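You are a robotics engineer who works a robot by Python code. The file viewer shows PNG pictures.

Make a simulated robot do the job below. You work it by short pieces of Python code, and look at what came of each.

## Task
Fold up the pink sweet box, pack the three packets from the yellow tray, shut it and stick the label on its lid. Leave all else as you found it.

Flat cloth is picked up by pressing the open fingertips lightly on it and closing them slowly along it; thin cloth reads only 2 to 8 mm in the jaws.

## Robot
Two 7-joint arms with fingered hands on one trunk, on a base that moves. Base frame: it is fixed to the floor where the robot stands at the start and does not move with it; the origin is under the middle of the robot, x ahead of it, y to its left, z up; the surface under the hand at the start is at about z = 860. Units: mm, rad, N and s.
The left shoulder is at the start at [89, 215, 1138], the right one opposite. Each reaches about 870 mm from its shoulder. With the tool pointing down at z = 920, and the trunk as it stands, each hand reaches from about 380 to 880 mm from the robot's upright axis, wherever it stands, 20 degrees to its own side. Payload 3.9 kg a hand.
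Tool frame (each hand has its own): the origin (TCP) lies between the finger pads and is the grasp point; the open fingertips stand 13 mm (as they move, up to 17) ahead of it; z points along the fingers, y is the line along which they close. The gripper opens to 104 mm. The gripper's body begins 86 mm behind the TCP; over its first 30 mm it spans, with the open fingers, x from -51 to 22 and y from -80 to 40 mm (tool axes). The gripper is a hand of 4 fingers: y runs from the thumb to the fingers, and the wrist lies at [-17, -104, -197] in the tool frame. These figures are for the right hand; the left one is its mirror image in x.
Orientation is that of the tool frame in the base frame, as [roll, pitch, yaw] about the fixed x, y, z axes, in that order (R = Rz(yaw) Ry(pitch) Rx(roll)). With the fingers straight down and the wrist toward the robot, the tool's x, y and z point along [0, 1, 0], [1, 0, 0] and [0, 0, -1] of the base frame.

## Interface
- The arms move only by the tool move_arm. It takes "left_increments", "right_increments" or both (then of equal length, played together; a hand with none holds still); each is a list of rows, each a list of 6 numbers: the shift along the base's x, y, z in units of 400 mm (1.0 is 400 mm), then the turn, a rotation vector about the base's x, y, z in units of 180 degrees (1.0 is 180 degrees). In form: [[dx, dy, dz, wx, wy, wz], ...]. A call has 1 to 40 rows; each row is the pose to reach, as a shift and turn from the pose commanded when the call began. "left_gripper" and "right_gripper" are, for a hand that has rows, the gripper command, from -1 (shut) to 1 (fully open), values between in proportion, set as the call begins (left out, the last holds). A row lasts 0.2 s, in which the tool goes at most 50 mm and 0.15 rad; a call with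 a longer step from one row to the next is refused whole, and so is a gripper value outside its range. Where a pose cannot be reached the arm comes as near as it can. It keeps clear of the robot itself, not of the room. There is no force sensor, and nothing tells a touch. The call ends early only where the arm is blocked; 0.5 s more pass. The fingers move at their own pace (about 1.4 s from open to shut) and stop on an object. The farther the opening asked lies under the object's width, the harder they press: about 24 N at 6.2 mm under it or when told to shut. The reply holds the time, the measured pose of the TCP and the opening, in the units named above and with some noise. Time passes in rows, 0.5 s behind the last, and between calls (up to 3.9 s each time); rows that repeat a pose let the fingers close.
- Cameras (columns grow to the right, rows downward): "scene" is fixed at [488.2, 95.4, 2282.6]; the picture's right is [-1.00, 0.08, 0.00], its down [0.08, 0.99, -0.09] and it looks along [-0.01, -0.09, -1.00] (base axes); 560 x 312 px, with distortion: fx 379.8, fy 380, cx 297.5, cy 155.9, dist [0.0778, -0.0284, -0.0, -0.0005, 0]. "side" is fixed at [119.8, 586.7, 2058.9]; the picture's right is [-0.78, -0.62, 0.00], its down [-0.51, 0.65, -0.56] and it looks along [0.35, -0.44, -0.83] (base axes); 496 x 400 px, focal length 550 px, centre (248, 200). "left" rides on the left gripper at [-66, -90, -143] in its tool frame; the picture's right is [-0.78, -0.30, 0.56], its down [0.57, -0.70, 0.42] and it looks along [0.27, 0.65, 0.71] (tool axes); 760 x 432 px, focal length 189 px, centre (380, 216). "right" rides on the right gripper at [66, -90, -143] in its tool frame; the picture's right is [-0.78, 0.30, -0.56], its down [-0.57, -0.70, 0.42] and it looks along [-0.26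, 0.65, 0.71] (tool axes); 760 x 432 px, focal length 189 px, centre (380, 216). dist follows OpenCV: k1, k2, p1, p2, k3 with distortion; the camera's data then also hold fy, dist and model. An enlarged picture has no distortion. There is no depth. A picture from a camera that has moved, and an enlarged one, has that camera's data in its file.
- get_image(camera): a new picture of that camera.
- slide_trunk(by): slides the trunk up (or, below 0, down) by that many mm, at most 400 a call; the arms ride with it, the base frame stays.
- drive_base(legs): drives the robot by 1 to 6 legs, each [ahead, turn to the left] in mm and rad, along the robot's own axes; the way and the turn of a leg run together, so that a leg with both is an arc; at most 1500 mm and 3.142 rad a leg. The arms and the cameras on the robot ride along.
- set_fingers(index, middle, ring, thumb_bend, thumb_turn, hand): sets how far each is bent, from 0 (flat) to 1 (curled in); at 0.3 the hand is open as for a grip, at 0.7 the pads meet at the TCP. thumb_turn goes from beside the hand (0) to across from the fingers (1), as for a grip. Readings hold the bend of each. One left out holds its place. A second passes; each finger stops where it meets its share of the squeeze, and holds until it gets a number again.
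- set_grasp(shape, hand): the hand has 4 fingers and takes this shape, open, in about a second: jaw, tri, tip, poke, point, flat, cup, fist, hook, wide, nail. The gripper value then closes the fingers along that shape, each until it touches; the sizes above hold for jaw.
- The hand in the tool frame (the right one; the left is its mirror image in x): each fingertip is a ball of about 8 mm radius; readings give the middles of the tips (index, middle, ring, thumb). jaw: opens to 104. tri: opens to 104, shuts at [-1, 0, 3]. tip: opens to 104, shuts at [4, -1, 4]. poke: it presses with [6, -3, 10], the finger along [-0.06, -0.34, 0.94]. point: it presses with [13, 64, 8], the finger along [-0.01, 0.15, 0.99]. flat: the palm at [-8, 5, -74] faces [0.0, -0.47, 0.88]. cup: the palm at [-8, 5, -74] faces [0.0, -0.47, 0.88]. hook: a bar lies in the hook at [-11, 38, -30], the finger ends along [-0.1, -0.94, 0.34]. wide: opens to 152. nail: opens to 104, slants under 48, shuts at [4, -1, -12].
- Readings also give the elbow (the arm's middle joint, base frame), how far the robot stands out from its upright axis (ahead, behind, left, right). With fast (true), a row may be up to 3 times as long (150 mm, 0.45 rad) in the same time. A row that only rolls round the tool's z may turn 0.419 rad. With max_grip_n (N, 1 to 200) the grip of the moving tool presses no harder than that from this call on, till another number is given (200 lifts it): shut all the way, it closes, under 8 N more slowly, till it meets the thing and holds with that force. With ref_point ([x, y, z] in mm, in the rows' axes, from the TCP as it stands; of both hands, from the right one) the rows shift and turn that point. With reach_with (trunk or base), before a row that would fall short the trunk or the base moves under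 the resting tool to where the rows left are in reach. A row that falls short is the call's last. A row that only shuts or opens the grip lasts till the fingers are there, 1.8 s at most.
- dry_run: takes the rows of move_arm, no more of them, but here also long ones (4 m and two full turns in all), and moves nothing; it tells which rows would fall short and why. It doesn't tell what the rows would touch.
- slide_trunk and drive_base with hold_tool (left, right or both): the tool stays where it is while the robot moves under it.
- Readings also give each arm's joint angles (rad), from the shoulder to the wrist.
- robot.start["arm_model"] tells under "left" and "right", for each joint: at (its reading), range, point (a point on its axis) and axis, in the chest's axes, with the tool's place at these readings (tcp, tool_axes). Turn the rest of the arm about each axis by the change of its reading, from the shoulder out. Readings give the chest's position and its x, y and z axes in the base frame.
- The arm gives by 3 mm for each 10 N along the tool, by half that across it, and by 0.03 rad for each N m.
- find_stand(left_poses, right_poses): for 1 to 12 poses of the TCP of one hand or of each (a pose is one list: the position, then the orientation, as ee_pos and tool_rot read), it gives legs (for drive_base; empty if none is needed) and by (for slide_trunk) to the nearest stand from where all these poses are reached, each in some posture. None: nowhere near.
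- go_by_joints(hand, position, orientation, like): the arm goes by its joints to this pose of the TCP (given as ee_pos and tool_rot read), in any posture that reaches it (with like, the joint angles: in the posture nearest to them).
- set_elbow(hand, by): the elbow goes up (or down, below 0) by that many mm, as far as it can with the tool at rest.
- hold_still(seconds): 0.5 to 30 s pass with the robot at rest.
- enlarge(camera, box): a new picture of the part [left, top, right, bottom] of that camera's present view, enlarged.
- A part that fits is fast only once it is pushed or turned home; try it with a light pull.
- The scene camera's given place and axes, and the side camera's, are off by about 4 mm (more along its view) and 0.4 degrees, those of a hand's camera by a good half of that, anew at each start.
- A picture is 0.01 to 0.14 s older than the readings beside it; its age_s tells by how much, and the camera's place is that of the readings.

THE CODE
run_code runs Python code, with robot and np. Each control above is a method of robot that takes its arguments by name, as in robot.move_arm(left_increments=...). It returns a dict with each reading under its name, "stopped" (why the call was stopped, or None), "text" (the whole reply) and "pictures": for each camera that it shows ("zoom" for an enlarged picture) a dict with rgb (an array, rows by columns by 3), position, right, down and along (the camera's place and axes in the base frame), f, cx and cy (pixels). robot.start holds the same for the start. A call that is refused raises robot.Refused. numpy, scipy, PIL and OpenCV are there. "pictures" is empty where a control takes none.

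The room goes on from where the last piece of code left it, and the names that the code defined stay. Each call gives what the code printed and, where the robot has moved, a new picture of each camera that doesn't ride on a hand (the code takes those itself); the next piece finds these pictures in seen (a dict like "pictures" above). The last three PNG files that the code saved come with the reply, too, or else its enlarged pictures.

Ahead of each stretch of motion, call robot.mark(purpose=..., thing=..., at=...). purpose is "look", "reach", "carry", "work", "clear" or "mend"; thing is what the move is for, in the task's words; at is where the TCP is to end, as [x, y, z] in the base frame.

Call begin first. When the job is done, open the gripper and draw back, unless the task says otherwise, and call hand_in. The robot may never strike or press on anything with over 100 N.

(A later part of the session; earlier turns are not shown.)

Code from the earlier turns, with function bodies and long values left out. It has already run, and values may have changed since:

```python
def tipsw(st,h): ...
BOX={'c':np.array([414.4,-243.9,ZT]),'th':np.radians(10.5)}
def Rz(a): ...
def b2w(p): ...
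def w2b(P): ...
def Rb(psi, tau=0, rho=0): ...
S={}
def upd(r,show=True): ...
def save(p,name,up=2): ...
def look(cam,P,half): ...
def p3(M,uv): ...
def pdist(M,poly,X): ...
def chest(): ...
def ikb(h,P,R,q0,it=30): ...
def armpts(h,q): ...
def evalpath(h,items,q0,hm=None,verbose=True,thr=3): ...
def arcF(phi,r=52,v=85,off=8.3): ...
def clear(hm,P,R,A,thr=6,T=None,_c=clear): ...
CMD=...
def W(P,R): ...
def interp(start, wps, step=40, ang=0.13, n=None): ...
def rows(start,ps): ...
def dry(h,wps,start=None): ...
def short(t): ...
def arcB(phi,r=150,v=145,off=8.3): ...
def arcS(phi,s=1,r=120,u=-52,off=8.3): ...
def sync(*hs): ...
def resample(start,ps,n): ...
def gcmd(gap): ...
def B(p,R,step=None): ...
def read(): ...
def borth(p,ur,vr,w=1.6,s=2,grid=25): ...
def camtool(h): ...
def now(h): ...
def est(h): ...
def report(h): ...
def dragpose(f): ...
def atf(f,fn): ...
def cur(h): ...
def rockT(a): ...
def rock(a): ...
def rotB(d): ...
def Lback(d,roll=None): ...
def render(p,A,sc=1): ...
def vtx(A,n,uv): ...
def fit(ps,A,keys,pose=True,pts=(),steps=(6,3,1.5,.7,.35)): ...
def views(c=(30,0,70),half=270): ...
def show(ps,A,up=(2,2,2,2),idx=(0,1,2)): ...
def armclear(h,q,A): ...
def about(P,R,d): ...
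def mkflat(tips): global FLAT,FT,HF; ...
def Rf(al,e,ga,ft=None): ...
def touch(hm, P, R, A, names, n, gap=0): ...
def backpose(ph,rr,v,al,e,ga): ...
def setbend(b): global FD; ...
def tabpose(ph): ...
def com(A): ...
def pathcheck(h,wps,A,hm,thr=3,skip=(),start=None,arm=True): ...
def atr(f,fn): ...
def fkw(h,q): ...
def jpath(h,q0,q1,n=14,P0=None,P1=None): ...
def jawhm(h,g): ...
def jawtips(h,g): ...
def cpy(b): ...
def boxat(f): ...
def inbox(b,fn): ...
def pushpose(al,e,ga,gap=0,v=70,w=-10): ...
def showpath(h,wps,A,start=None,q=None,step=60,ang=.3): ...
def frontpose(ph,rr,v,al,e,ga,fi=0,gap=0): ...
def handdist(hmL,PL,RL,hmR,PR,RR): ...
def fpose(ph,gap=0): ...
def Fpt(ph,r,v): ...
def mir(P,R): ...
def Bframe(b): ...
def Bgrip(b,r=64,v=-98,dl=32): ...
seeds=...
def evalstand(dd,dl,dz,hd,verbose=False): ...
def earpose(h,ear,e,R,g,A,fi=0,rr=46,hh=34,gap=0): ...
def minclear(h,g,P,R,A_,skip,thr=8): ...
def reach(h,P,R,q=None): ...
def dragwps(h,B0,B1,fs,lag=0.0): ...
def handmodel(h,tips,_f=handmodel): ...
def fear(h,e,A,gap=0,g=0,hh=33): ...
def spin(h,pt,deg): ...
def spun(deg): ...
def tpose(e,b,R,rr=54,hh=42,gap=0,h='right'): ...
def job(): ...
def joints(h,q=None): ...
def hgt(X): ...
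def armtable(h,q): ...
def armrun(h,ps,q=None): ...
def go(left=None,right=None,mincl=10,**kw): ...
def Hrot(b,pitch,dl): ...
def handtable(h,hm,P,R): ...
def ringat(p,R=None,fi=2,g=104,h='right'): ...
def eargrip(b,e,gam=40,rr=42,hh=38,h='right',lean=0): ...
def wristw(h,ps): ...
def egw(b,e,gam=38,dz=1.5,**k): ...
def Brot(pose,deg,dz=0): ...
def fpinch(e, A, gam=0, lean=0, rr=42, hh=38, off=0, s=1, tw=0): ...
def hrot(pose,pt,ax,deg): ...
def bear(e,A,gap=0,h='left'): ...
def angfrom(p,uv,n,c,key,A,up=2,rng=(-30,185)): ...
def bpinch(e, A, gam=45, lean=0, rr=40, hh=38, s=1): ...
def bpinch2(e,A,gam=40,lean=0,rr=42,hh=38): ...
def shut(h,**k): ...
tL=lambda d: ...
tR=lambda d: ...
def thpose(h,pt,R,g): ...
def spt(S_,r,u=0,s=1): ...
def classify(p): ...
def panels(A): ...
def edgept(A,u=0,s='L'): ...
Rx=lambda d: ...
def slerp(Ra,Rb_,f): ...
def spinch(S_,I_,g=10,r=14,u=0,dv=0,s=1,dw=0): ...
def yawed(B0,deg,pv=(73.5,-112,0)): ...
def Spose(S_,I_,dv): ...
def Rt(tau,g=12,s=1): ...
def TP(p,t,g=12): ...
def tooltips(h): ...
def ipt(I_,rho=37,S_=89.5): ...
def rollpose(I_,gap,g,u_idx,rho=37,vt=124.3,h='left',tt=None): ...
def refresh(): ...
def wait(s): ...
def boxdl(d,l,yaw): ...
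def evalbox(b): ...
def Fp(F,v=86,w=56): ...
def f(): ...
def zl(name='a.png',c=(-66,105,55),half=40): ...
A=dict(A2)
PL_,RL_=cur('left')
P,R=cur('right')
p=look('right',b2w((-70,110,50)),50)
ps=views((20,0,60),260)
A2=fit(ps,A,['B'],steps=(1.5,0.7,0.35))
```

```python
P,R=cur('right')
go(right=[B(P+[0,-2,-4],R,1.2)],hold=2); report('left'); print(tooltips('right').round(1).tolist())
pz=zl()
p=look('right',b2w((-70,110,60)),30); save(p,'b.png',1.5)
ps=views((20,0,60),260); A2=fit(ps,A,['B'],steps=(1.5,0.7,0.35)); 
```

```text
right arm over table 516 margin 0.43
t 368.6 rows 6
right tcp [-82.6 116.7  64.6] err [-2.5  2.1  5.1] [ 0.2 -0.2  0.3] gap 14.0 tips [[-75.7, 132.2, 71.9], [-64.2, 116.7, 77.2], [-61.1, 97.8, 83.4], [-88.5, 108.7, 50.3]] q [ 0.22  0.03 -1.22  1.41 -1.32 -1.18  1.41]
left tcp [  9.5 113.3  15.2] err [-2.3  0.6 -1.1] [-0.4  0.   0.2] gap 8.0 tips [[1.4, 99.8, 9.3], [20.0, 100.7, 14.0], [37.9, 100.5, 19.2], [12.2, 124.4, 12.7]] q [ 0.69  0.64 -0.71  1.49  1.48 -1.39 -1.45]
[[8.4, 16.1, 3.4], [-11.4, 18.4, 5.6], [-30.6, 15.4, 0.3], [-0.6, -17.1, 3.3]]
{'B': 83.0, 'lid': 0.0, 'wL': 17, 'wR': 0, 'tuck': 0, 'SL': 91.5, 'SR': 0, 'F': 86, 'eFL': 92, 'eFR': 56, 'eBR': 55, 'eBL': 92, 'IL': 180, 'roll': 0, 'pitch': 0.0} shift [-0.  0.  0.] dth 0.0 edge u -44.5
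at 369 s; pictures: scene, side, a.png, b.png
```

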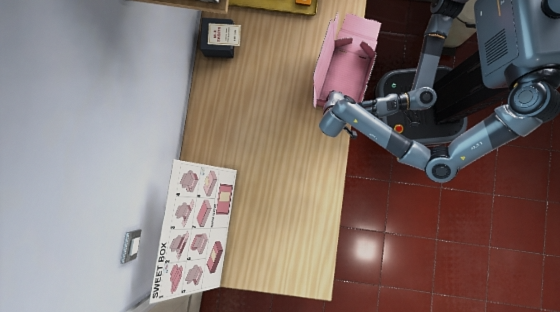

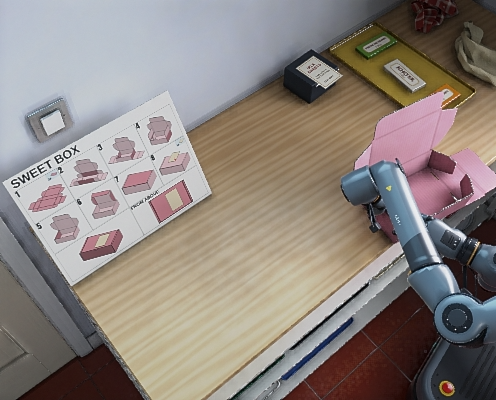

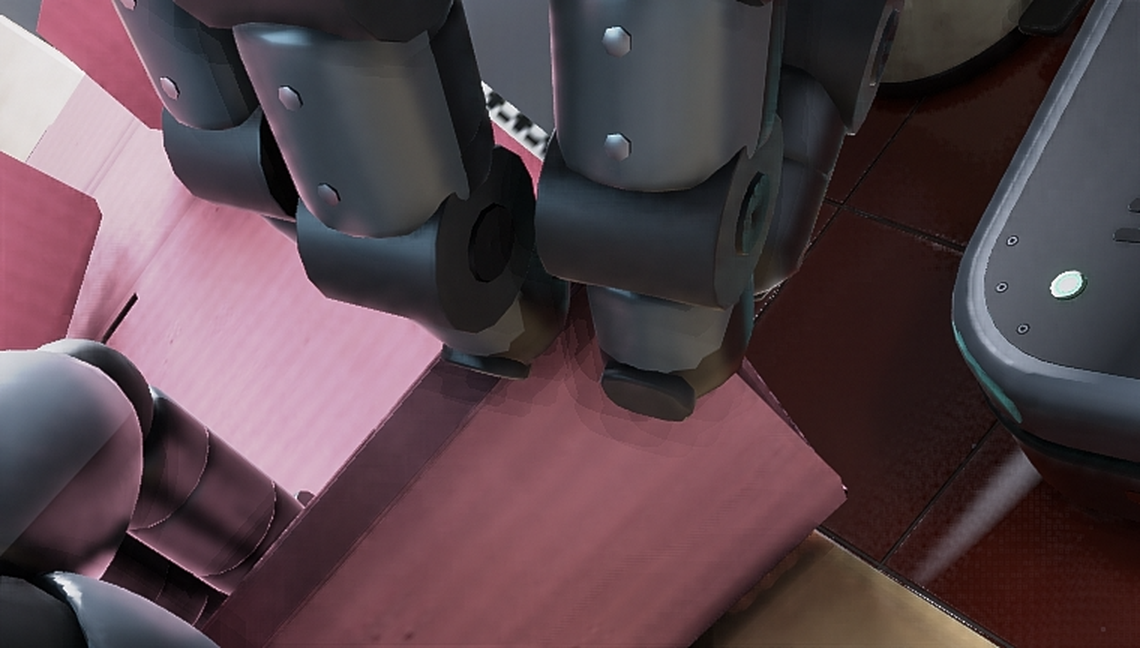

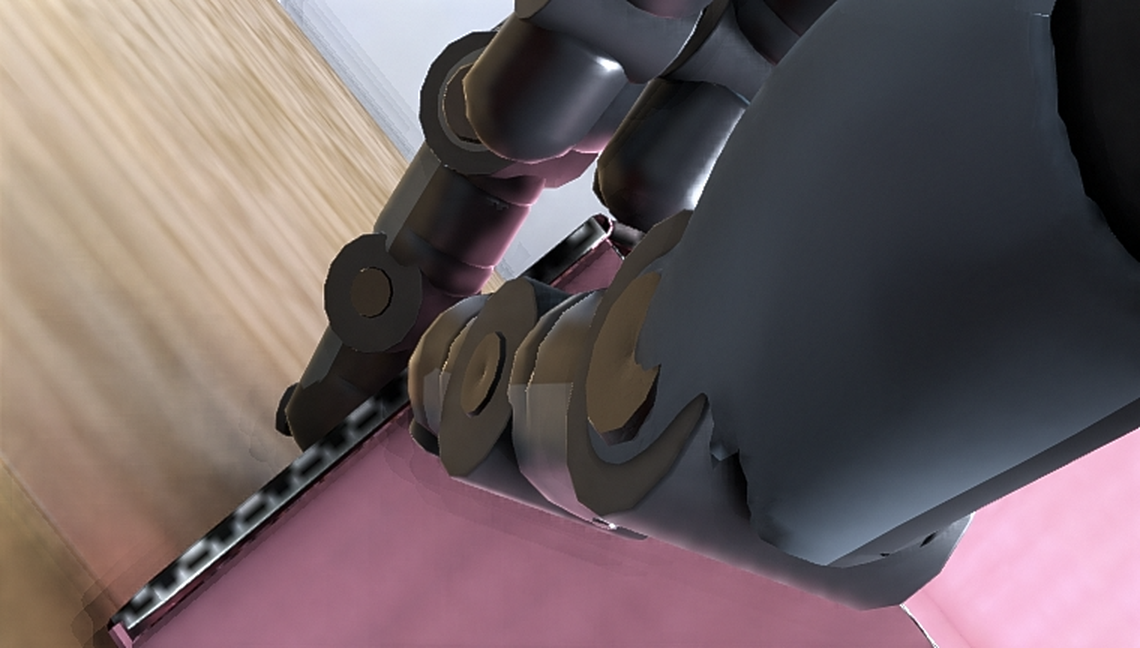

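```python
P,R=cur('right'); PL_,RL_=cur('left')
go(right=[B(P+[0,0,9],R,4.5)])
go(left=[B(PL_,RL_)],lg=11.5,hold=1,max_grip_n=15); print(tooltips('left').round(1).tolist())
go(right=[B(P+[1,-1.5,8],R,4),B(P+[1,-1.5,2],R,2)],hold=1); report('left')
def Bnow():
    p=look('side',b2w((80,0,200)),200); b_=cpy(BOX); a=fit([p,look('scene',b2w((80,0,200)),260)],A,['B'],pose=False,steps=(1.5,0.7,0.35)); return a['B']
print(Bnow())
p=look('right',b2w((-70,110,60)),30); save(p,'b.png',1.5)
```

```text
right arm over table 520 margin 0.43
t 369.5 rows 2
right tcp [-81.1 114.1  68.1] err [-0.9 -0.5 -0.4] [ 0.   0.3 -0.2] gap 15.2 tips [[-74.0, 129.6, 75.3], [-67.5, 111.4, 78.4], [-59.5, 95.1, 86.8], [-89.2, 105.4, 52.3]] q [ 0.21  0.03 -1.21  1.43 -1.31 -1.18  1.38]
left arm over table 137 margin 0.63
t 370.4 rows 2
left tcp [  9.5 113.8  16.3] err [-2.3  1.1 -0. ] [-0.4  0.   0.2] gap 10.4 tips [[1.1, 97.2, 11.2], [19.1, 98.0, 12.4], [37.8, 99.2, 19.9], [12.7, 125.4, 14.1]] q [ 0.69  0.64 -0.71  1.49  1.49 -1.39 -1.45]
[[-7.5, 17.5, 3.1], [10.3, 15.0, 4.9], [29.8, 11.8, 0.5], [1.7, -11.7, 3.0]]
right arm over table 518 margin 0.44
t 371.9 rows 5
right tcp [-80.1 112.2  64.3] err [-1.  -0.9  2.8] [ 0.2 -0.  -0. ] gap 16.2 tips [[-73.1, 127.7, 71.6], [-62.5, 113.1, 76.6], [-58.7, 93.2, 83.1], [-86.6, 105.0, 50.3]] q [ 0.21  0.04 -1.21  1.42 -1.32 -1.18  1.4 ]
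left tcp [  9.6 113.6  16.7] err [-2.3  0.9  0.4] [-0.4  0.   0.2] gap 9.9 tips [[0.8, 98.1, 9.5], [19.1, 97.8, 12.8], [37.9, 99.0, 20.4], [10.6, 125.1, 15.1]] q [ 0.69  0.64 -0.71  1.49  1.49 -1.39 -1.45]
{'B': 81.8, 'lid': 0.0, 'wL': 17, 'wR': 0, 'tuck': 0, 'SL': 91.5, 'SR': 0, 'F': 86, 'eFL': 92, 'eFR': 56, 'eBR': 55, 'eBL': 92, 'IL': 180, 'roll': 0, 'pitch': 0.0} shift [0. 0. 0.] dth 0.0 edge u -44.5
81.85
at 372 s; pictures: scene, side, b.png
```

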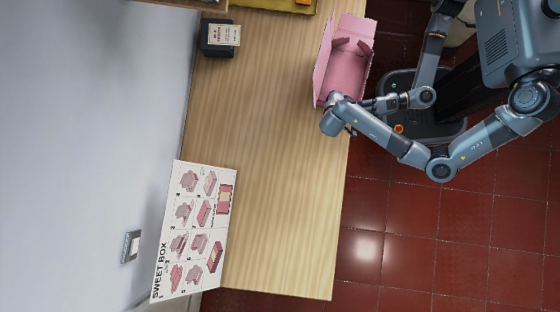

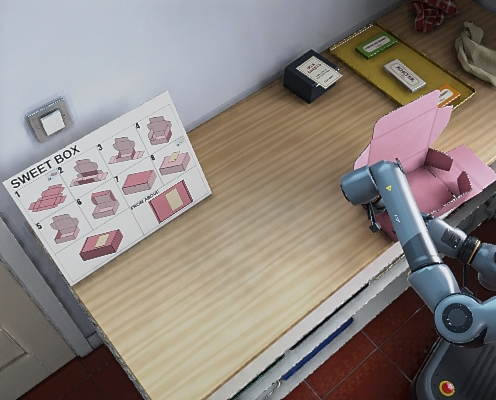

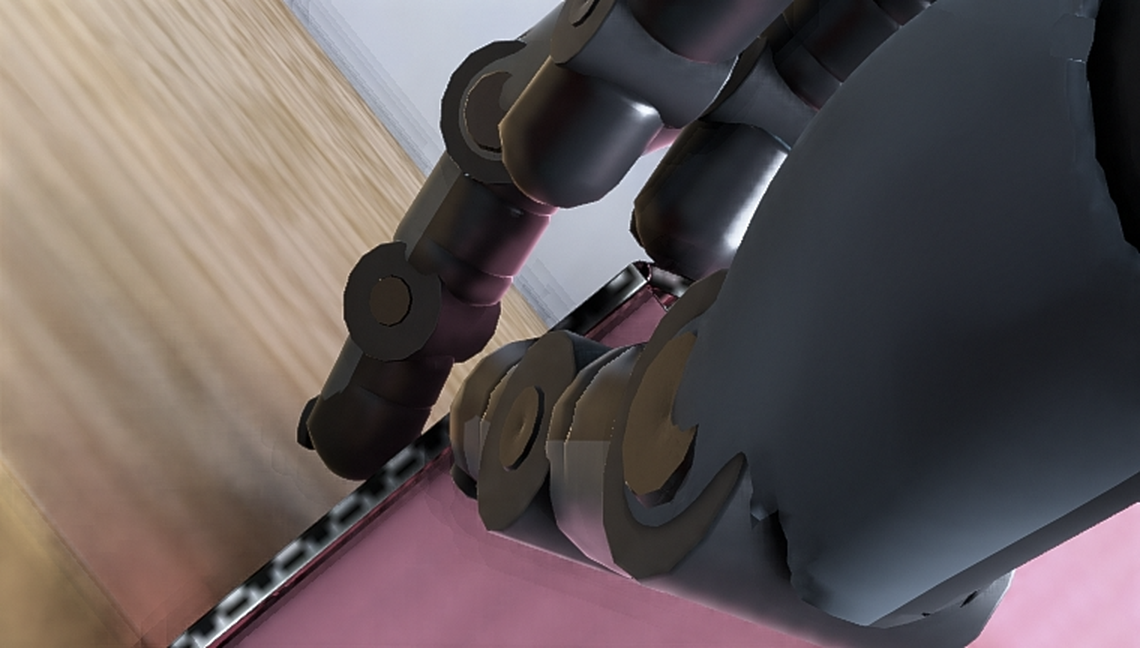

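```python
def step(g):
    r=robot.move_arm(left_increments=[[0]*6]*2,left_gripper=gcmd(g)); upd(r,False)
    t=w2b(tipsw(S,'left')); tr=w2b(tipsw(S,'right')+est('right')-S['right_ee_pos'])
    b=Bnow(); print(g,'dist',(t[3,1]-t[:3,1]).round(1),'Rmid',tr[1].round(1),'B',b); return b
for g in(10,8.8,7.6):
    b=step(g)
    if b>84.5: break
p=look('right',b2w((-70,110,60)),30); save(p,'b.png',1.5)
```

```text
{'B': 81.8, 'lid': 0.0, 'wL': 17, 'wR': 0, 'tuck': 0, 'SL': 91.5, 'SR': 0, 'F': 86, 'eFL': 92, 'eFR': 56, 'eBR': 55, 'eBL': 92, 'IL': 180, 'roll': 0, 'pitch': 0.0} shift [0. 0. 0.] dth 0.0 edge u -44.5
10 dist [24.8 26.6 24.5] Rmid [-62.4 111.6  76.7] B 81.85
{'B': 81.8, 'lid': 0.0, 'wL': 17, 'wR': 0, 'tuck': 0, 'SL': 91.5, 'SR': 0, 'F': 86, 'eFL': 92, 'eFR': 56, 'eBR': 55, 'eBL': 92, 'IL': 180, 'roll': 0, 'pitch': 0.0} shift [0. 0. 0.] dth 0.0 edge u -44.5
8.8 dist [25.  24.9 24.5] Rmid [-62.7 112.   76. ] B 81.85
{'B': 82.2, 'lid': 0.0, 'wL': 17, 'wR': 0, 'tuck': 0, 'SL': 91.5, 'SR': 0, 'F': 86, 'eFL': 92, 'eFR': 56, 'eBR': 55, 'eBL': 92, 'IL': 180, 'roll': 0, 'pitch': 0.0} shift [0. 0. 0.] dth 0.0 edge u -44.5
7.6 dist [23.1 23.3 26.1] Rmid [-64.1 113.4  78.2] B 82.2
at 375 s; pictures: scene, side, b.png
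```

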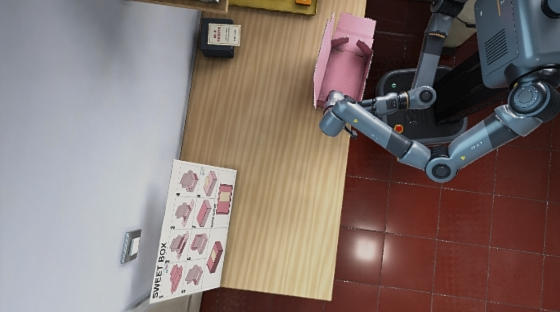

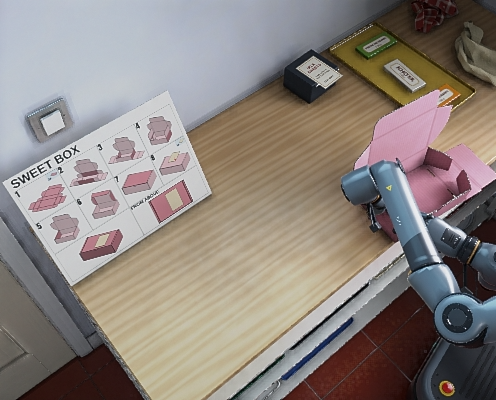

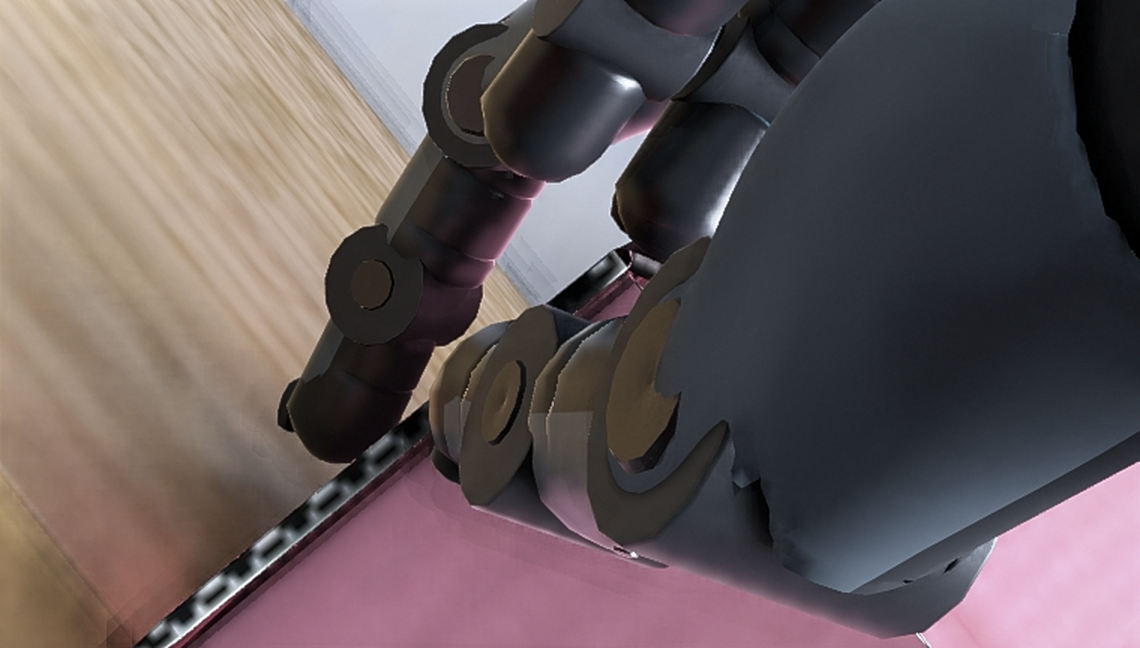

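```python
A=dict(A,B=82.5,F=84)
for psi in(-90,):
  for tau in(-8,5):
    for rho in(12,20,30):
        R=Rb(psi,tau,rho); P=np.array([0,-112.5,30.])
        best=[]
        for s in seeds['right']+[np.array(S['right_joint angles']),np.array([0.3,0.6,-1,1.6,-1.5,-1.4,2.5]),np.array([0.3,0.6,-1,1.6,1.5,1.4,-0.5])]:
            q,e,m,el=ikb('right',P,R,s,40)
            if e<2: best.append((round(m,2),q.round(2).tolist(),armclear('right',q,dict(A,B=91))))
        best.sort(reverse=True)
        print(psi,tau,rho,R[:,2].round(2),clear(jawhm('right',0),P,R,dict(A,B=91,F=91,eFR=90,eBR=90),12).keys(),handdist(jawhm('left',8),*cur('left'),jawhm('right',0),P,R)); print('   ',best[:3])
```

```text
-90 -8 12 [ 0.21  0.14 -0.97] dict_keys(['index2-eFR', 'index3-eFR', 'middle2-eFR', 'middle3-eFR', 'ring2-eFR', 'ring3-eFR', 'th1-eFR', 'th2-eFR', 'th3-eFR', 'index2-eBR', 'index3-eBR', 'middle3-eBR', 'th2-eBR', 'th3-eBR']) (118, 'palm', 'cam')
    [(np.float64(0.0), [0.09, -0.38, -0.42, 1.57, -0.85, -2.01, 2.26], 92.0), (np.float64(0.0), [0.09, -0.38, -0.42, 1.57, -0.85, -2.01, 2.26], 92.0), (np.float64(0.0), [0.09, -0.38, -0.42, 1.57, -0.85, -2.01, 2.26], 92.0)]
-90 -8 20 [ 0.34  0.14 -0.93] dict_keys(['ring3-base', 'index2-eFR', 'index3-eFR', 'middle2-eFR', 'middle3-eFR', 'ring2-eFR', 'ring3-eFR', 'th1-eFR', 'th2-eFR', 'th3-eFR', 'index2-eBR', 'index3-eBR', 'middle3-eBR', 'th2-eBR', 'th3-eBR', 'ring3-SR', 'ring3-table']) (121, 'palm', 'cam')
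    [(np.float64(0.07), [0.02, -0.33, -0.52, 1.61, -0.9, -1.94, 2.36], 88.0), (np.float64(0.07), [0.02, -0.33, -0.52, 1.61, -0.9, -1.94, 2.36], 88.0), (np.float64(0.07), [0.02, -0.33, -0.52, 1.61, -0.9, -1.94, 2.36], 88.0)]
-90 -8 30 [ 0.5   0.14 -0.86] dict_keys(['middle3-base', 'ring3-base', 'index2-eFR', 'index3-eFR', 'middle2-eFR', 'middle3-eFR', 'ring2-eFR', 'ring3-eFR', 'th1-eFR', 'th2-eFR', 'th3-eFR', 'index2-eBR', 'index3-eBR', 'middle3-eBR', 'th2-eBR', 'th3-eBR', 'middle3-SR', 'ring3-SR', 'ring3-table']) (126, 'palm', 'cam')
    [(np.float64(0.12), [-0.1, -0.28, -0.45, 1.96, 2.08, 1.83, -1.01], 103.0), (np.float64(0.11), [-0.06, -0.29, -0.6, 1.63, -1.0, -1.83, 2.49], 82.0), (np.float64(0.11), [-0.06, -0.29, -0.6, 1.63, -1.0, -1.83, 2.49], 82.0)]
-90 5 12 [ 0.21 -0.09 -0.97] dict_keys(['cam-lid', 'index2-eFR', 'index3-eFR', 'middle1-eFR', 'middle2-eFR', 'middle3-eFR', 'ring2-eFR', 'ring3-eFR', 'th2-eFR', 'th3-eFR', 'index2-eBR', 'index3-eBR', 'middle2-eBR', 'middle3-eBR', 'th2-eBR', 'th3-eBR']) (80, 'palm', 'wrist')
    []
-90 5 20 [ 0.34 -0.09 -0.94] dict_keys(['ring3-base', 'index2-eFR', 'index3-eFR', 'middle1-eFR', 'middle2-eFR', 'middle3-eFR', 'ring2-eFR', 'ring3-eFR', 'th1-eFR', 'th2-eFR', 'th3-eFR', 'index2-eBR', 'index3-eBR', 'middle3-eBR', 'th2-eBR', 'th3-eBR', 'ring3-SR']) (83, 'palm', 'wrist')
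    []
-90 5 30 [ 0.5  -0.09 -0.86] dict_keys(['ring3-base', 'palm-F', 'index2-eFR', 'index3-eFR', 'middle1-eFR', 'middle2-eFR', 'middle3-eFR', 'ring2-eFR', 'ring3-eFR', 'th1-eFR', 'th2-eFR', 'th3-eFR', 'palm-eFR', 'index2-eBR', 'index3-eBR', 'middle3-eBR', 'th2-eBR', 'th3-eBR', 'ring3-SR', 'ring3-table']) (88, 'palm', 'cam')
    [(np.float64(0.04), [0.02, -0.36, -0.43, 1.76, 1.86, 1.96, -0.98], 81.0), (np.float64(0.03), [0.06, -0.37, -0.53, 1.39, -1.13, -1.96, 2.54], 55.0), (np.float64(0.03), [0.06, -0.37, -0.53, 1.39, -1.13, -1.96, 2.54], 55.0)]
at 375 s; pictures: none, as the robot has not moved
```

```python
def earpush(hm,P,R,A,name,e0,parts='th'):
    # smallest ear angle >= e0 free of the thumb (thumb outside)
    idx=[i for i,n in enumerate(hm[0]) if n.startswith(parts) or n in('palm',)]
    X=hm[1][idx]@R.T+P; r=hm[2][idx]
    for e in np.arange(e0,130,0.5):
        M,poly=panels(dict(A,**{name:e}))[name]
        d=pdist(M,poly,X)-r-0.8
        if d.min()>0: return e,hm[0][idx[int(d.argmin())]]
    return None
for g_ in(35,45):
  R=Rt(3,g_,-1); eF,eB=56,55; print('g',g_,R[:,2].round(2))
  for f in np.linspace(0,1,9):
    gap=54*(1-f)+3*f; u=21-16*max(0,(f-0.4)/0.6); tt=jawtips('right',gap); hm=jawhm('right',gap)
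    P=np.array([u,0,27.])-R@tt[3]; P[1]=-103.5-(R@tt[0])[1]
    a=earpush(hm,P,R,A,'eFR',eF); b=earpush(hm,P,R,A,'eBR',eB); eF=a[0]; eB=b[0]
    c=clear(hm,P,R,dict(A,eFR=eF,eBR=eB),3)
    print(round(gap),P.round(),a,b,{k:v for k,v in c.items() if not k.startswith('th')},(P+tt@R.T).round()[[0,1,3]].tolist())
```

```text
g 35 [ 0.57  0.04 -0.82]
54 [  20. -139.   31.] (np.float64(56.0), 'th1') (np.float64(55.0), 'th3') {} [[14.0, -103.0, 23.0], [31.0, -104.0, 35.0], [21.0, -174.0, 27.0]]
48 [  19. -136.   31.] (np.float64(56.0), 'th1') (np.float64(55.0), 'th3') {} [[14.0, -103.0, 23.0], [31.0, -104.0, 35.0], [21.0, -168.0, 27.0]]
41 [  19. -132.   31.] (np.float64(56.0), 'th1') (np.float64(55.0), 'th3') {} [[15.0, -103.0, 23.0], [31.0, -104.0, 35.0], [21.0, -162.0, 27.0]]
35 [  19. -129.   31.] (np.float64(56.0), 'th1') (np.float64(59.5), 'th3') {} [[15.0, -104.0, 23.0], [31.0, -104.0, 34.0], [21.0, -155.0, 27.0]]
28 [  17. -126.   30.] (np.float64(58.5), 'th1') (np.float64(65.5), 'th3') {} [[12.0, -104.0, 23.0], [28.0, -104.0, 34.0], [18.0, -149.0, 27.0]]
22 [  13. -123.   30.] (np.float64(65.5), 'th1') (np.float64(71.5), 'th3') {} [[9.0, -104.0, 23.0], [25.0, -104.0, 34.0], [15.0, -143.0, 27.0]]
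16 [  10. -120.   30.] (np.float64(70.5), 'th1') (np.float64(77.0), 'th3') {} [[6.0, -104.0, 23.0], [21.0, -104.0, 34.0], [12.0, -136.0, 27.0]]
9 [   7. -117.   30.] (np.float64(78.5), 'th2') (np.float64(83.0), 'th3') {} [[3.0, -104.0, 23.0], [18.0, -104.0, 34.0], [8.0, -130.0, 27.0]]
3 [   3. -113.   30.] (np.float64(85.0), 'th2') (np.float64(88.0), 'th3') {'middle3-eBR': 1.7, 'ring3-eBR': 0.6} [[-0.0, -104.0, 23.0], [15.0, -104.0, 33.0], [5.0, -124.0, 27.0]]
g 45 [ 0.71  0.04 -0.71]
54 [  19. -139.   31.] (np.float64(56.0), 'palm') (np.float64(55.0), 'th3') {} [[16.0, -104.0, 22.0], [30.0, -105.0, 37.0], [21.0, -174.0, 27.0]]
48 [  19. -136.   31.] (np.float64(56.0), 'palm') (np.float64(55.0), 'th3') {} [[16.0, -104.0, 22.0], [30.0, -105.0, 36.0], [21.0, -168.0, 27.0]]
41 [  19. -133.   30.] (np.float64(56.0), 'th1') (np.float64(55.0), 'th3') {} [[16.0, -104.0, 22.0], [30.0, -105.0, 36.0], [21.0, -162.0, 27.0]]
35 [  19. -129.   30.] (np.float64(56.5), 'th1') (np.float64(59.5), 'th3') {} [[16.0, -104.0, 22.0], [30.0, -104.0, 36.0], [21.0, -155.0, 27.0]]
28 [  16. -126.   30.] (np.float64(61.5), 'th1') (np.float64(65.5), 'th3') {} [[13.0, -104.0, 22.0], [27.0, -104.0, 36.0], [18.0, -149.0, 27.0]]
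22 [  13. -123.   30.] (np.float64(66.0), 'th1') (np.float64(71.5), 'th3') {} [[10.0, -104.0, 22.0], [24.0, -104.0, 36.0], [15.0, -143.0, 27.0]]
16 [  10. -120.   30.] (np.float64(70.5), 'th2') (np.float64(77.0), 'th3') {} [[7.0, -104.0, 22.0], [20.0, -104.0, 35.0], [12.0, -136.0, 27.0]]
9 [   6. -117.   30.] (np.float64(79.0), 'th2') (np.float64(83.0), 'th3') {} [[4.0, -104.0, 22.0], [17.0, -104.0, 35.0], [8.0, -130.0, 27.0]]
3 [   3. -113.   30.] (np.float64(85.0), 'th3') (np.float64(88.0), 'th3') {'middle3-eBR': 1.6, 'ring3-eBR': 0.5} [[1.0, -104.0, 22.0], [14.0, -104.0, 35.0], [5.0, -124.0, 27.0]]
at 375 s; pictures: none, as the robot has not moved
```

```python
def earpose2(gap,u,w=27.,g_=36,tau=3,vi=-103.5):
    R=Rt(tau,g_,-1); tt=jawtips('right',gap); P=np.array([u,0,w])-R@tt[3]; P[1]=vi-(R@tt[0])[1]; return P,R
P,R=cur('right'); P1,R1=earpose2(56,21,vi=-101)
w=[B(P+[-8,0,16],R,10),B(P+[-22,-30,42],slerp(R,R1,0.15),30),B(np.array([-70,-60,125.]),slerp(R,R1,0.75),40),B(P1-R1[:,2]*62+[0,0,8],R1,35),B(P1-R1[:,2]*25,R1,25),B(P1,R1,14)]
pathcheck('right',w[2:],A,jawhm('right',56),thr=8,start=w[1][:2])
pathcheck('right',w[:2],A,jawhm('right',16),thr=8)
q=showpath('right',w,A)
```

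```text
right clear: {} | every row is in reach
right clear: {'th3-F': (1.2, 0.0), 'middle3-eFL': (5.3, 0.0), 'th3-eFL': (3.0, 0.0), 'index3-SL': (7.8, 0.0), 'middle3-SL': (2.7, 0.0), 'th3-SL': (7.5, 0.0), 'middle3-stL': (2.7, 0.0), 'middle3-IL': (4.2, 0.0)} | every row is in reach
[-83. 113.  70.] 0 0.44 [ 0.23  0.03 -1.22  1.43 -1.3  -1.2   1.38] 150.0
[-87. 113.  78.] 0 0.44 [ 0.23  0.03 -1.23  1.46 -1.29 -1.21  1.36] 152.0
[-94.  98.  91.] 0 0.5 [ 0.2   0.09 -1.24  1.59 -1.24 -1.19  1.22] 159.0
[-101.   83.  104.] 0 0.55 [ 0.16  0.15 -1.24  1.72 -1.18 -1.17  1.08] 168.0
[-93.  47. 109.] 0 0.59 [ 0.12  0.28 -1.21  1.92 -1.04 -1.1   0.86] 167.0
[-86.  12. 114.] 0 0.41 [ 0.09  0.41 -1.17  2.1  -0.86 -1.06  0.63] 170.0
[-78. -24. 120.] 0 0.25 [ 0.07  0.55 -1.12  2.26 -0.65 -1.05  0.42] 177.0
[-70. -60. 125.] 0 0.11 [ 0.06  0.69 -1.05  2.4  -0.43 -1.06  0.23] 190.0
[-52. -87. 113.] 0 0.08 [ 0.04  0.81 -0.97  2.44 -0.29 -0.99  0.16] 184.0
[ -35. -113.  101.] 0 0.06 [ 0.04  0.95 -0.9   2.45 -0.14 -0.91  0.1 ] 182.0
[ -17. -140.   89.] 0 0.06 [ 0.06  1.1  -0.87  2.45 -0.   -0.82  0.07] 184.0
[  -6. -139.   70.] 0 0.14 [ 0.07  1.08 -0.89  2.38 -0.02 -0.77  0.08] 167.0
[   5. -138.   51.] 0 0.21 [ 0.09  1.07 -0.91  2.3  -0.04 -0.72  0.09] 151.0
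[  12. -138.   41.] 0 0.25 [ 0.1   1.06 -0.92  2.26 -0.04 -0.69  0.1 ] 141.0
[  20. -137.   31.] 0 0.3 [ 0.12  1.05 -0.93  2.22 -0.05 -0.66  0.1 ] 129.0
at 375 s; pictures: scene, side
```

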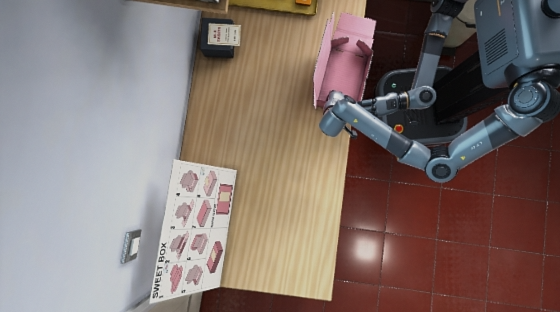

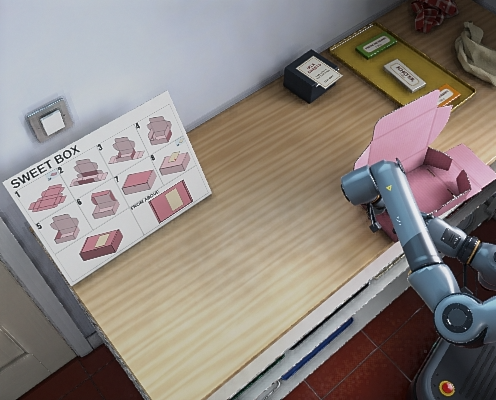

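```python
w=[B(P+[-8,0,16],R,10),B(P+[-10,-40,42],slerp(R,R1,0.15),30),B(np.array([-30,-60,112.]),slerp(R,R1,0.75),40),B(np.array([-2,-137,88.]),R1,35)]
pathcheck('right',w[1:],A,jawhm('right',56),thr=10,start=w[0][:2])
ps_=interp(CMD['right'],w,20,0.2); print(min(handdist(jawhm('left',8),*CMD['left'],jawhm('right',45),p_,r_) for p_,r_ in ps_))
robot.mark(purpose='reach',thing='right ears of the pink sweet box',at=list(b2w(P1)))
go(right=w[:1]); go(right=w[1:],rg=56)
ps=views((20,0,60),260); A=fit(ps,A,['B','F'],steps=(1.5,0.7,0.35)); show(ps,A,idx=(0,3))
p=look('right',b2w((-30,107,6)),25); save(p,'c.png',1.5)
```

```text
right clear: {'th3-F': (7.4, 0.27)} | every row is in reach
(19, 'palm', 'ring3')
right arm over table 526 margin 0.43
t 375.5 rows 2
right tcp [-88.1 112.6  75.6] err [-1.  -0.5 -1.9] [-0.   0.4 -0.1] gap 12.1 tips [[-81.0, 128.1, 82.7], [-77.5, 107.5, 82.8], [-66.5, 93.6, 94.2], [-94.7, 105.3, 61.7]] q [ 0.2   0.03 -1.22  1.46 -1.31 -1.2   1.35]
right arm over table 554 margin 0.09
t 378.1 rows 10
right tcp [  -2.1 -137.8   85.8] err [-0.1 -0.8 -2.2] [ 0.4 -0.1 -0.3] gap 57.2 tips [[-7.6, -102.7, 78.8], [8.8, -101.8, 91.3], [24.5, -103.3, 106.8], [-1.2, -174.4, 80.6]] q [ 0.18  1.19 -0.96  2.41 -0.03 -0.76  0.21]
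{'B': 82.5, 'lid': 0.0, 'wL': 17, 'wR': 0, 'tuck': 0, 'SL': 91.5, 'SR': 0, 'F': 89.2, 'eFL': 92, 'eFR': 56, 'eBR': 55, 'eBL': 92, 'IL': 180, 'roll': 0, 'pitch': 0.0} shift [7.7 0.6 0. ] dth 4.66 edge u -52.2
at 378 s; pictures: scene, side, a.png, b.png, c.png
```

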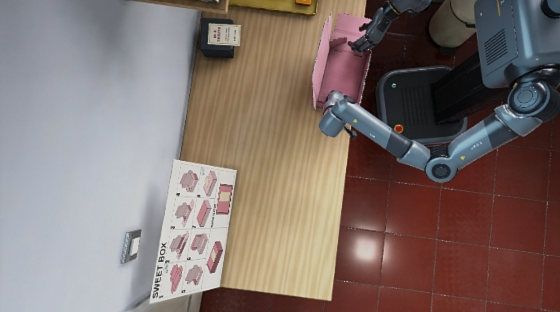

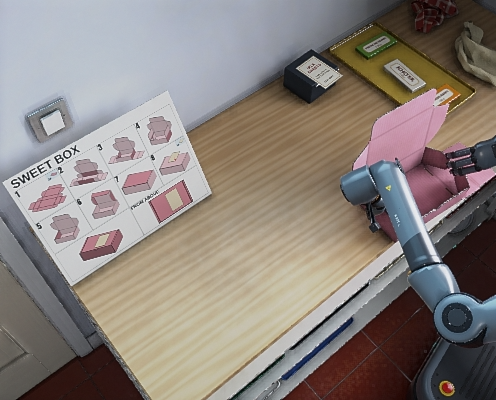

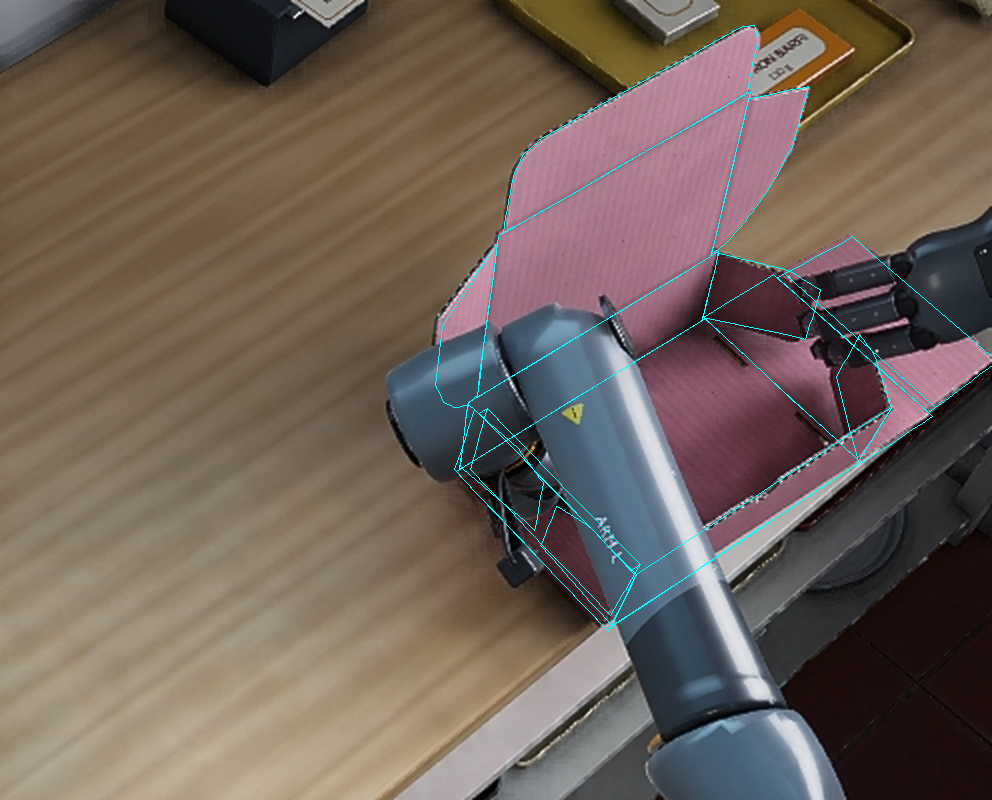

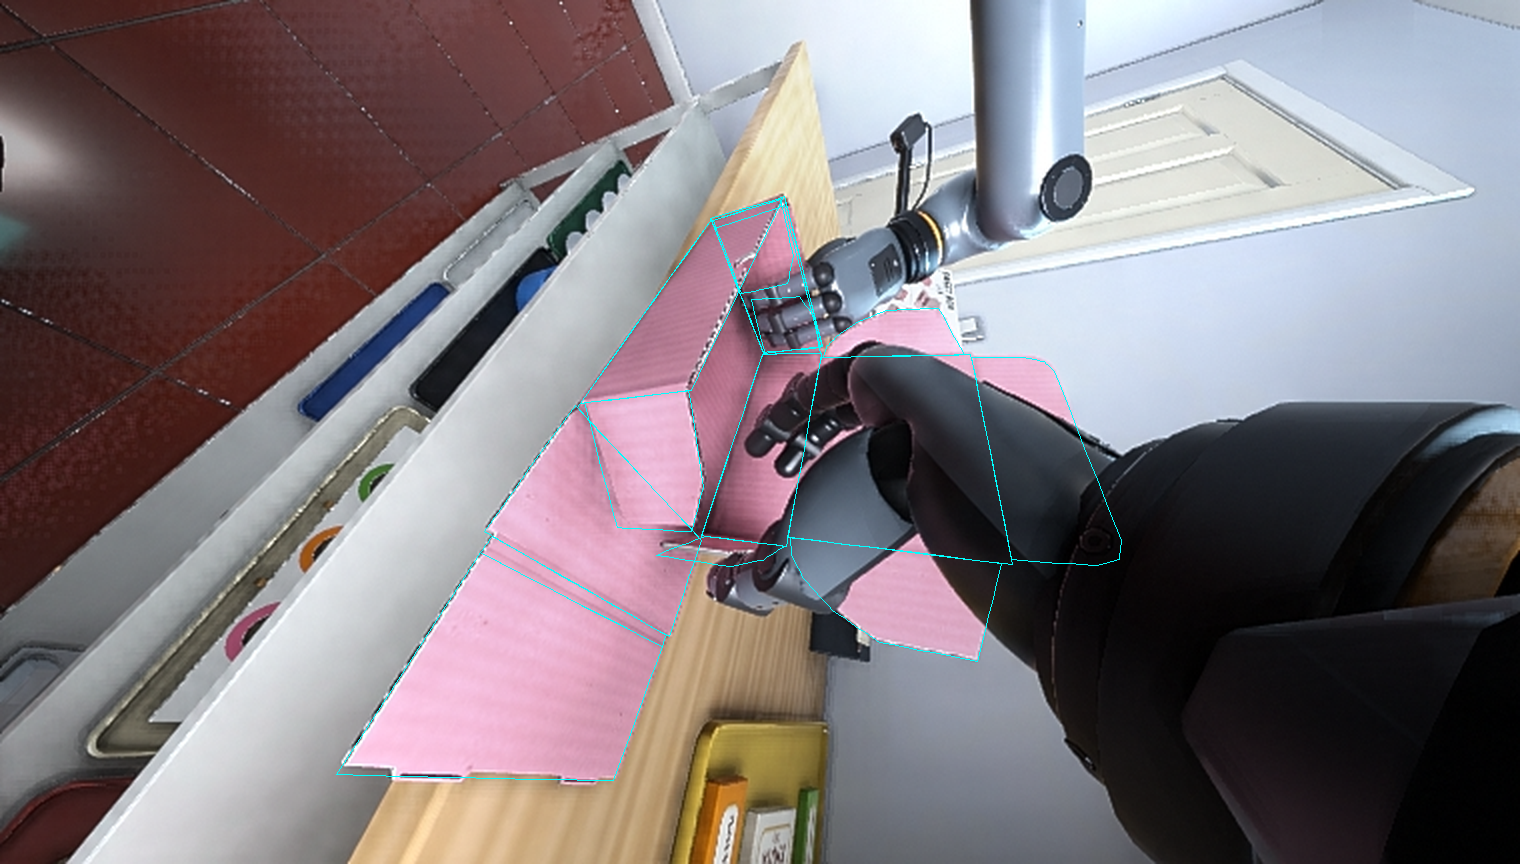

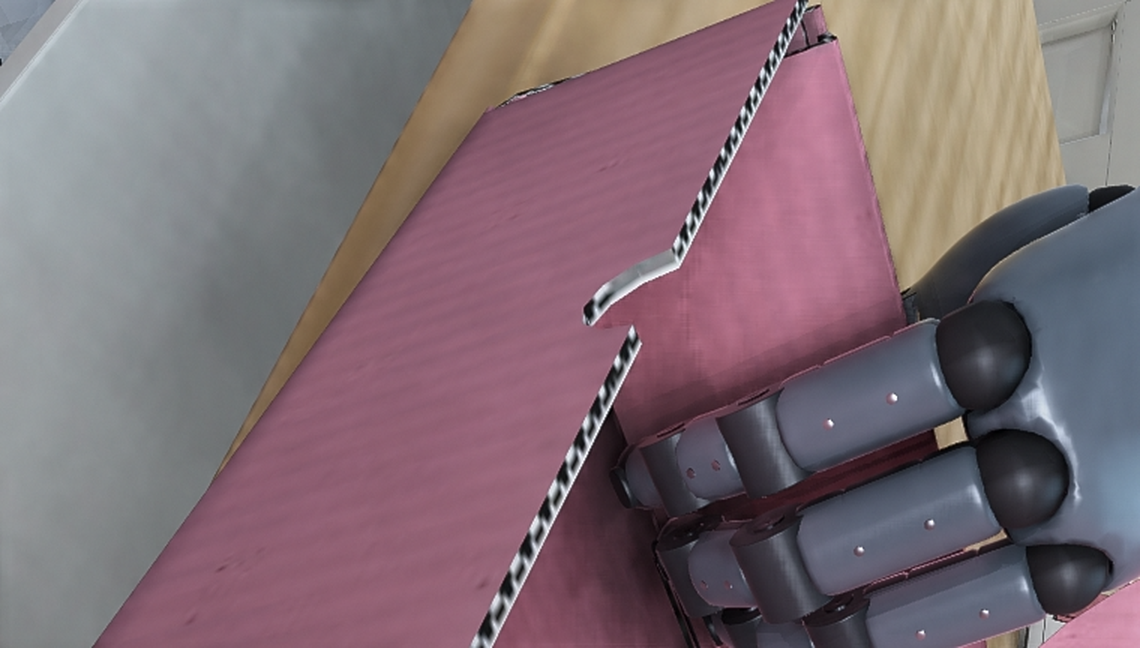

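```python
p=look('right',b2w((45,107,6)),12); save(p,'a.png',1.5)
p=look('right',b2w((-70,110,66)),12); save(p,'b.png',1.5)
pz=zl('c.png',(-30,105,55),60); report('left')
```

```text
left tcp [ 11.2 113.3  16.1] err [-2.   1.8 -0.2] [-0.4  0.1  0.2] gap 10.2 tips [[2.2, 102.1, 10.1], [20.4, 101.2, 14.0], [39.8, 100.1, 19.4], [13.5, 125.1, 14.9]] q [ 0.69  0.64 -0.71  1.49  1.49 -1.39 -1.45]
at 378 s; pictures: a.png, b.png, c.png
```

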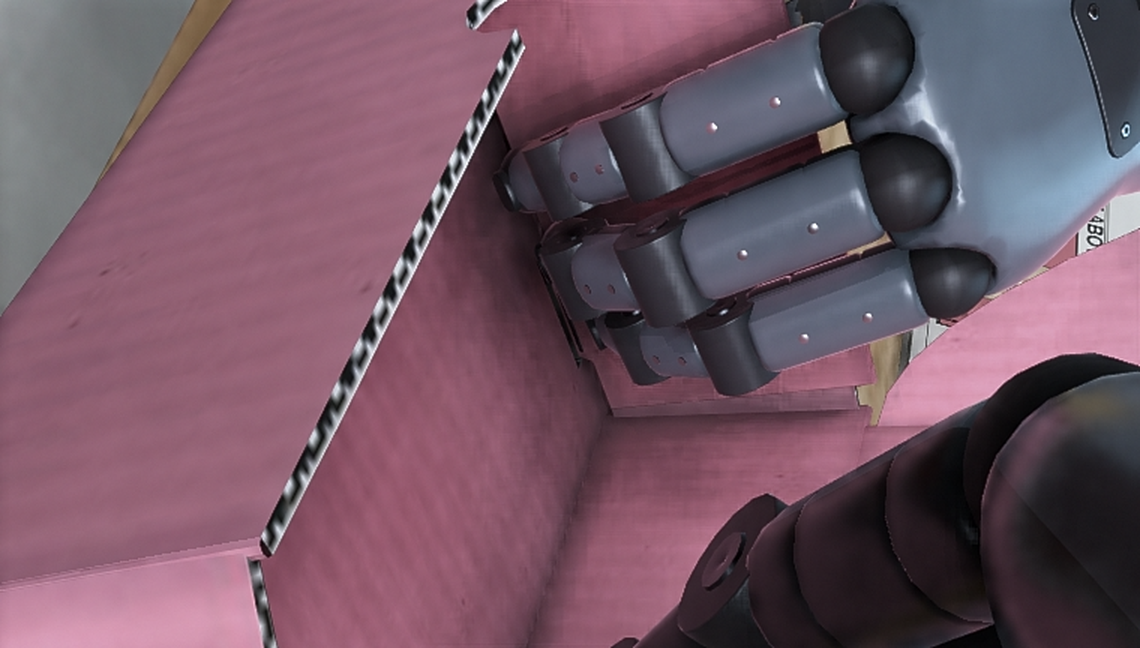

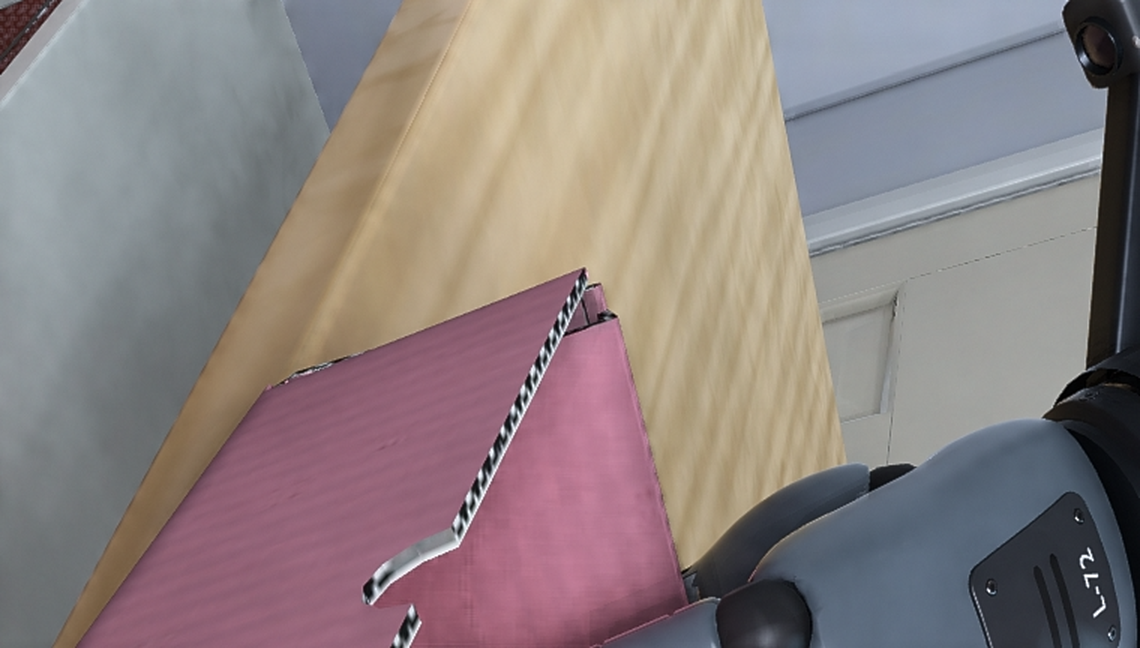

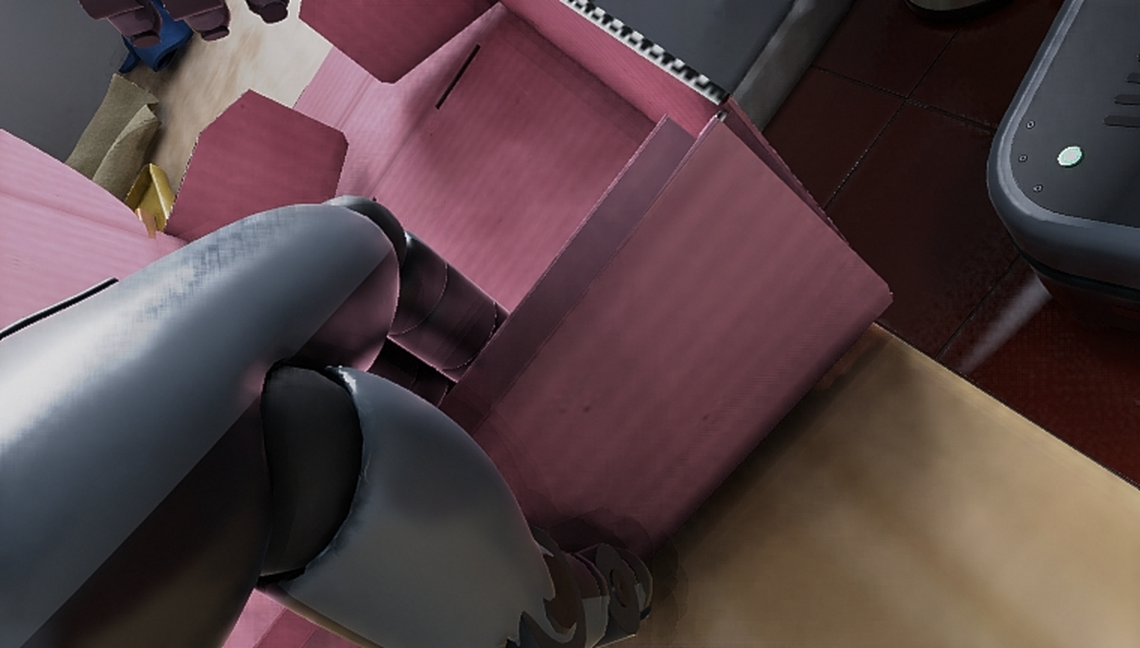

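```python
A['F']=88
print(angfrom(ps[3],np.array([660,544]),'eBR',(76.5,-182),'eBR',A),angfrom(ps[0],np.array([805,340]),'eBR',(76.5,-182),'eBR',A),angfrom(ps[3],np.array([620,526]),'eFR',(-76.5,-182),'eFR',A))
A['eBR']=59
P1,R1=earpose2(56,20,vi=-101)
w=[B(P1-R1[:,2]*45+[0,0,6],R1,25),B(P1-R1[:,2]*15,R1,20),B(P1,R1,12)]
pathcheck('right',w,A,jawhm('right',56),thr=8)
show(ps,A,idx=(0,2,3))
```

```text
(60.5, 2.5) (56.0, 0.6) (57.0, 0.4)
right clear: {} | every row is in reach
at 378 s; pictures: scene, side, a.png, b.png, c.png
```

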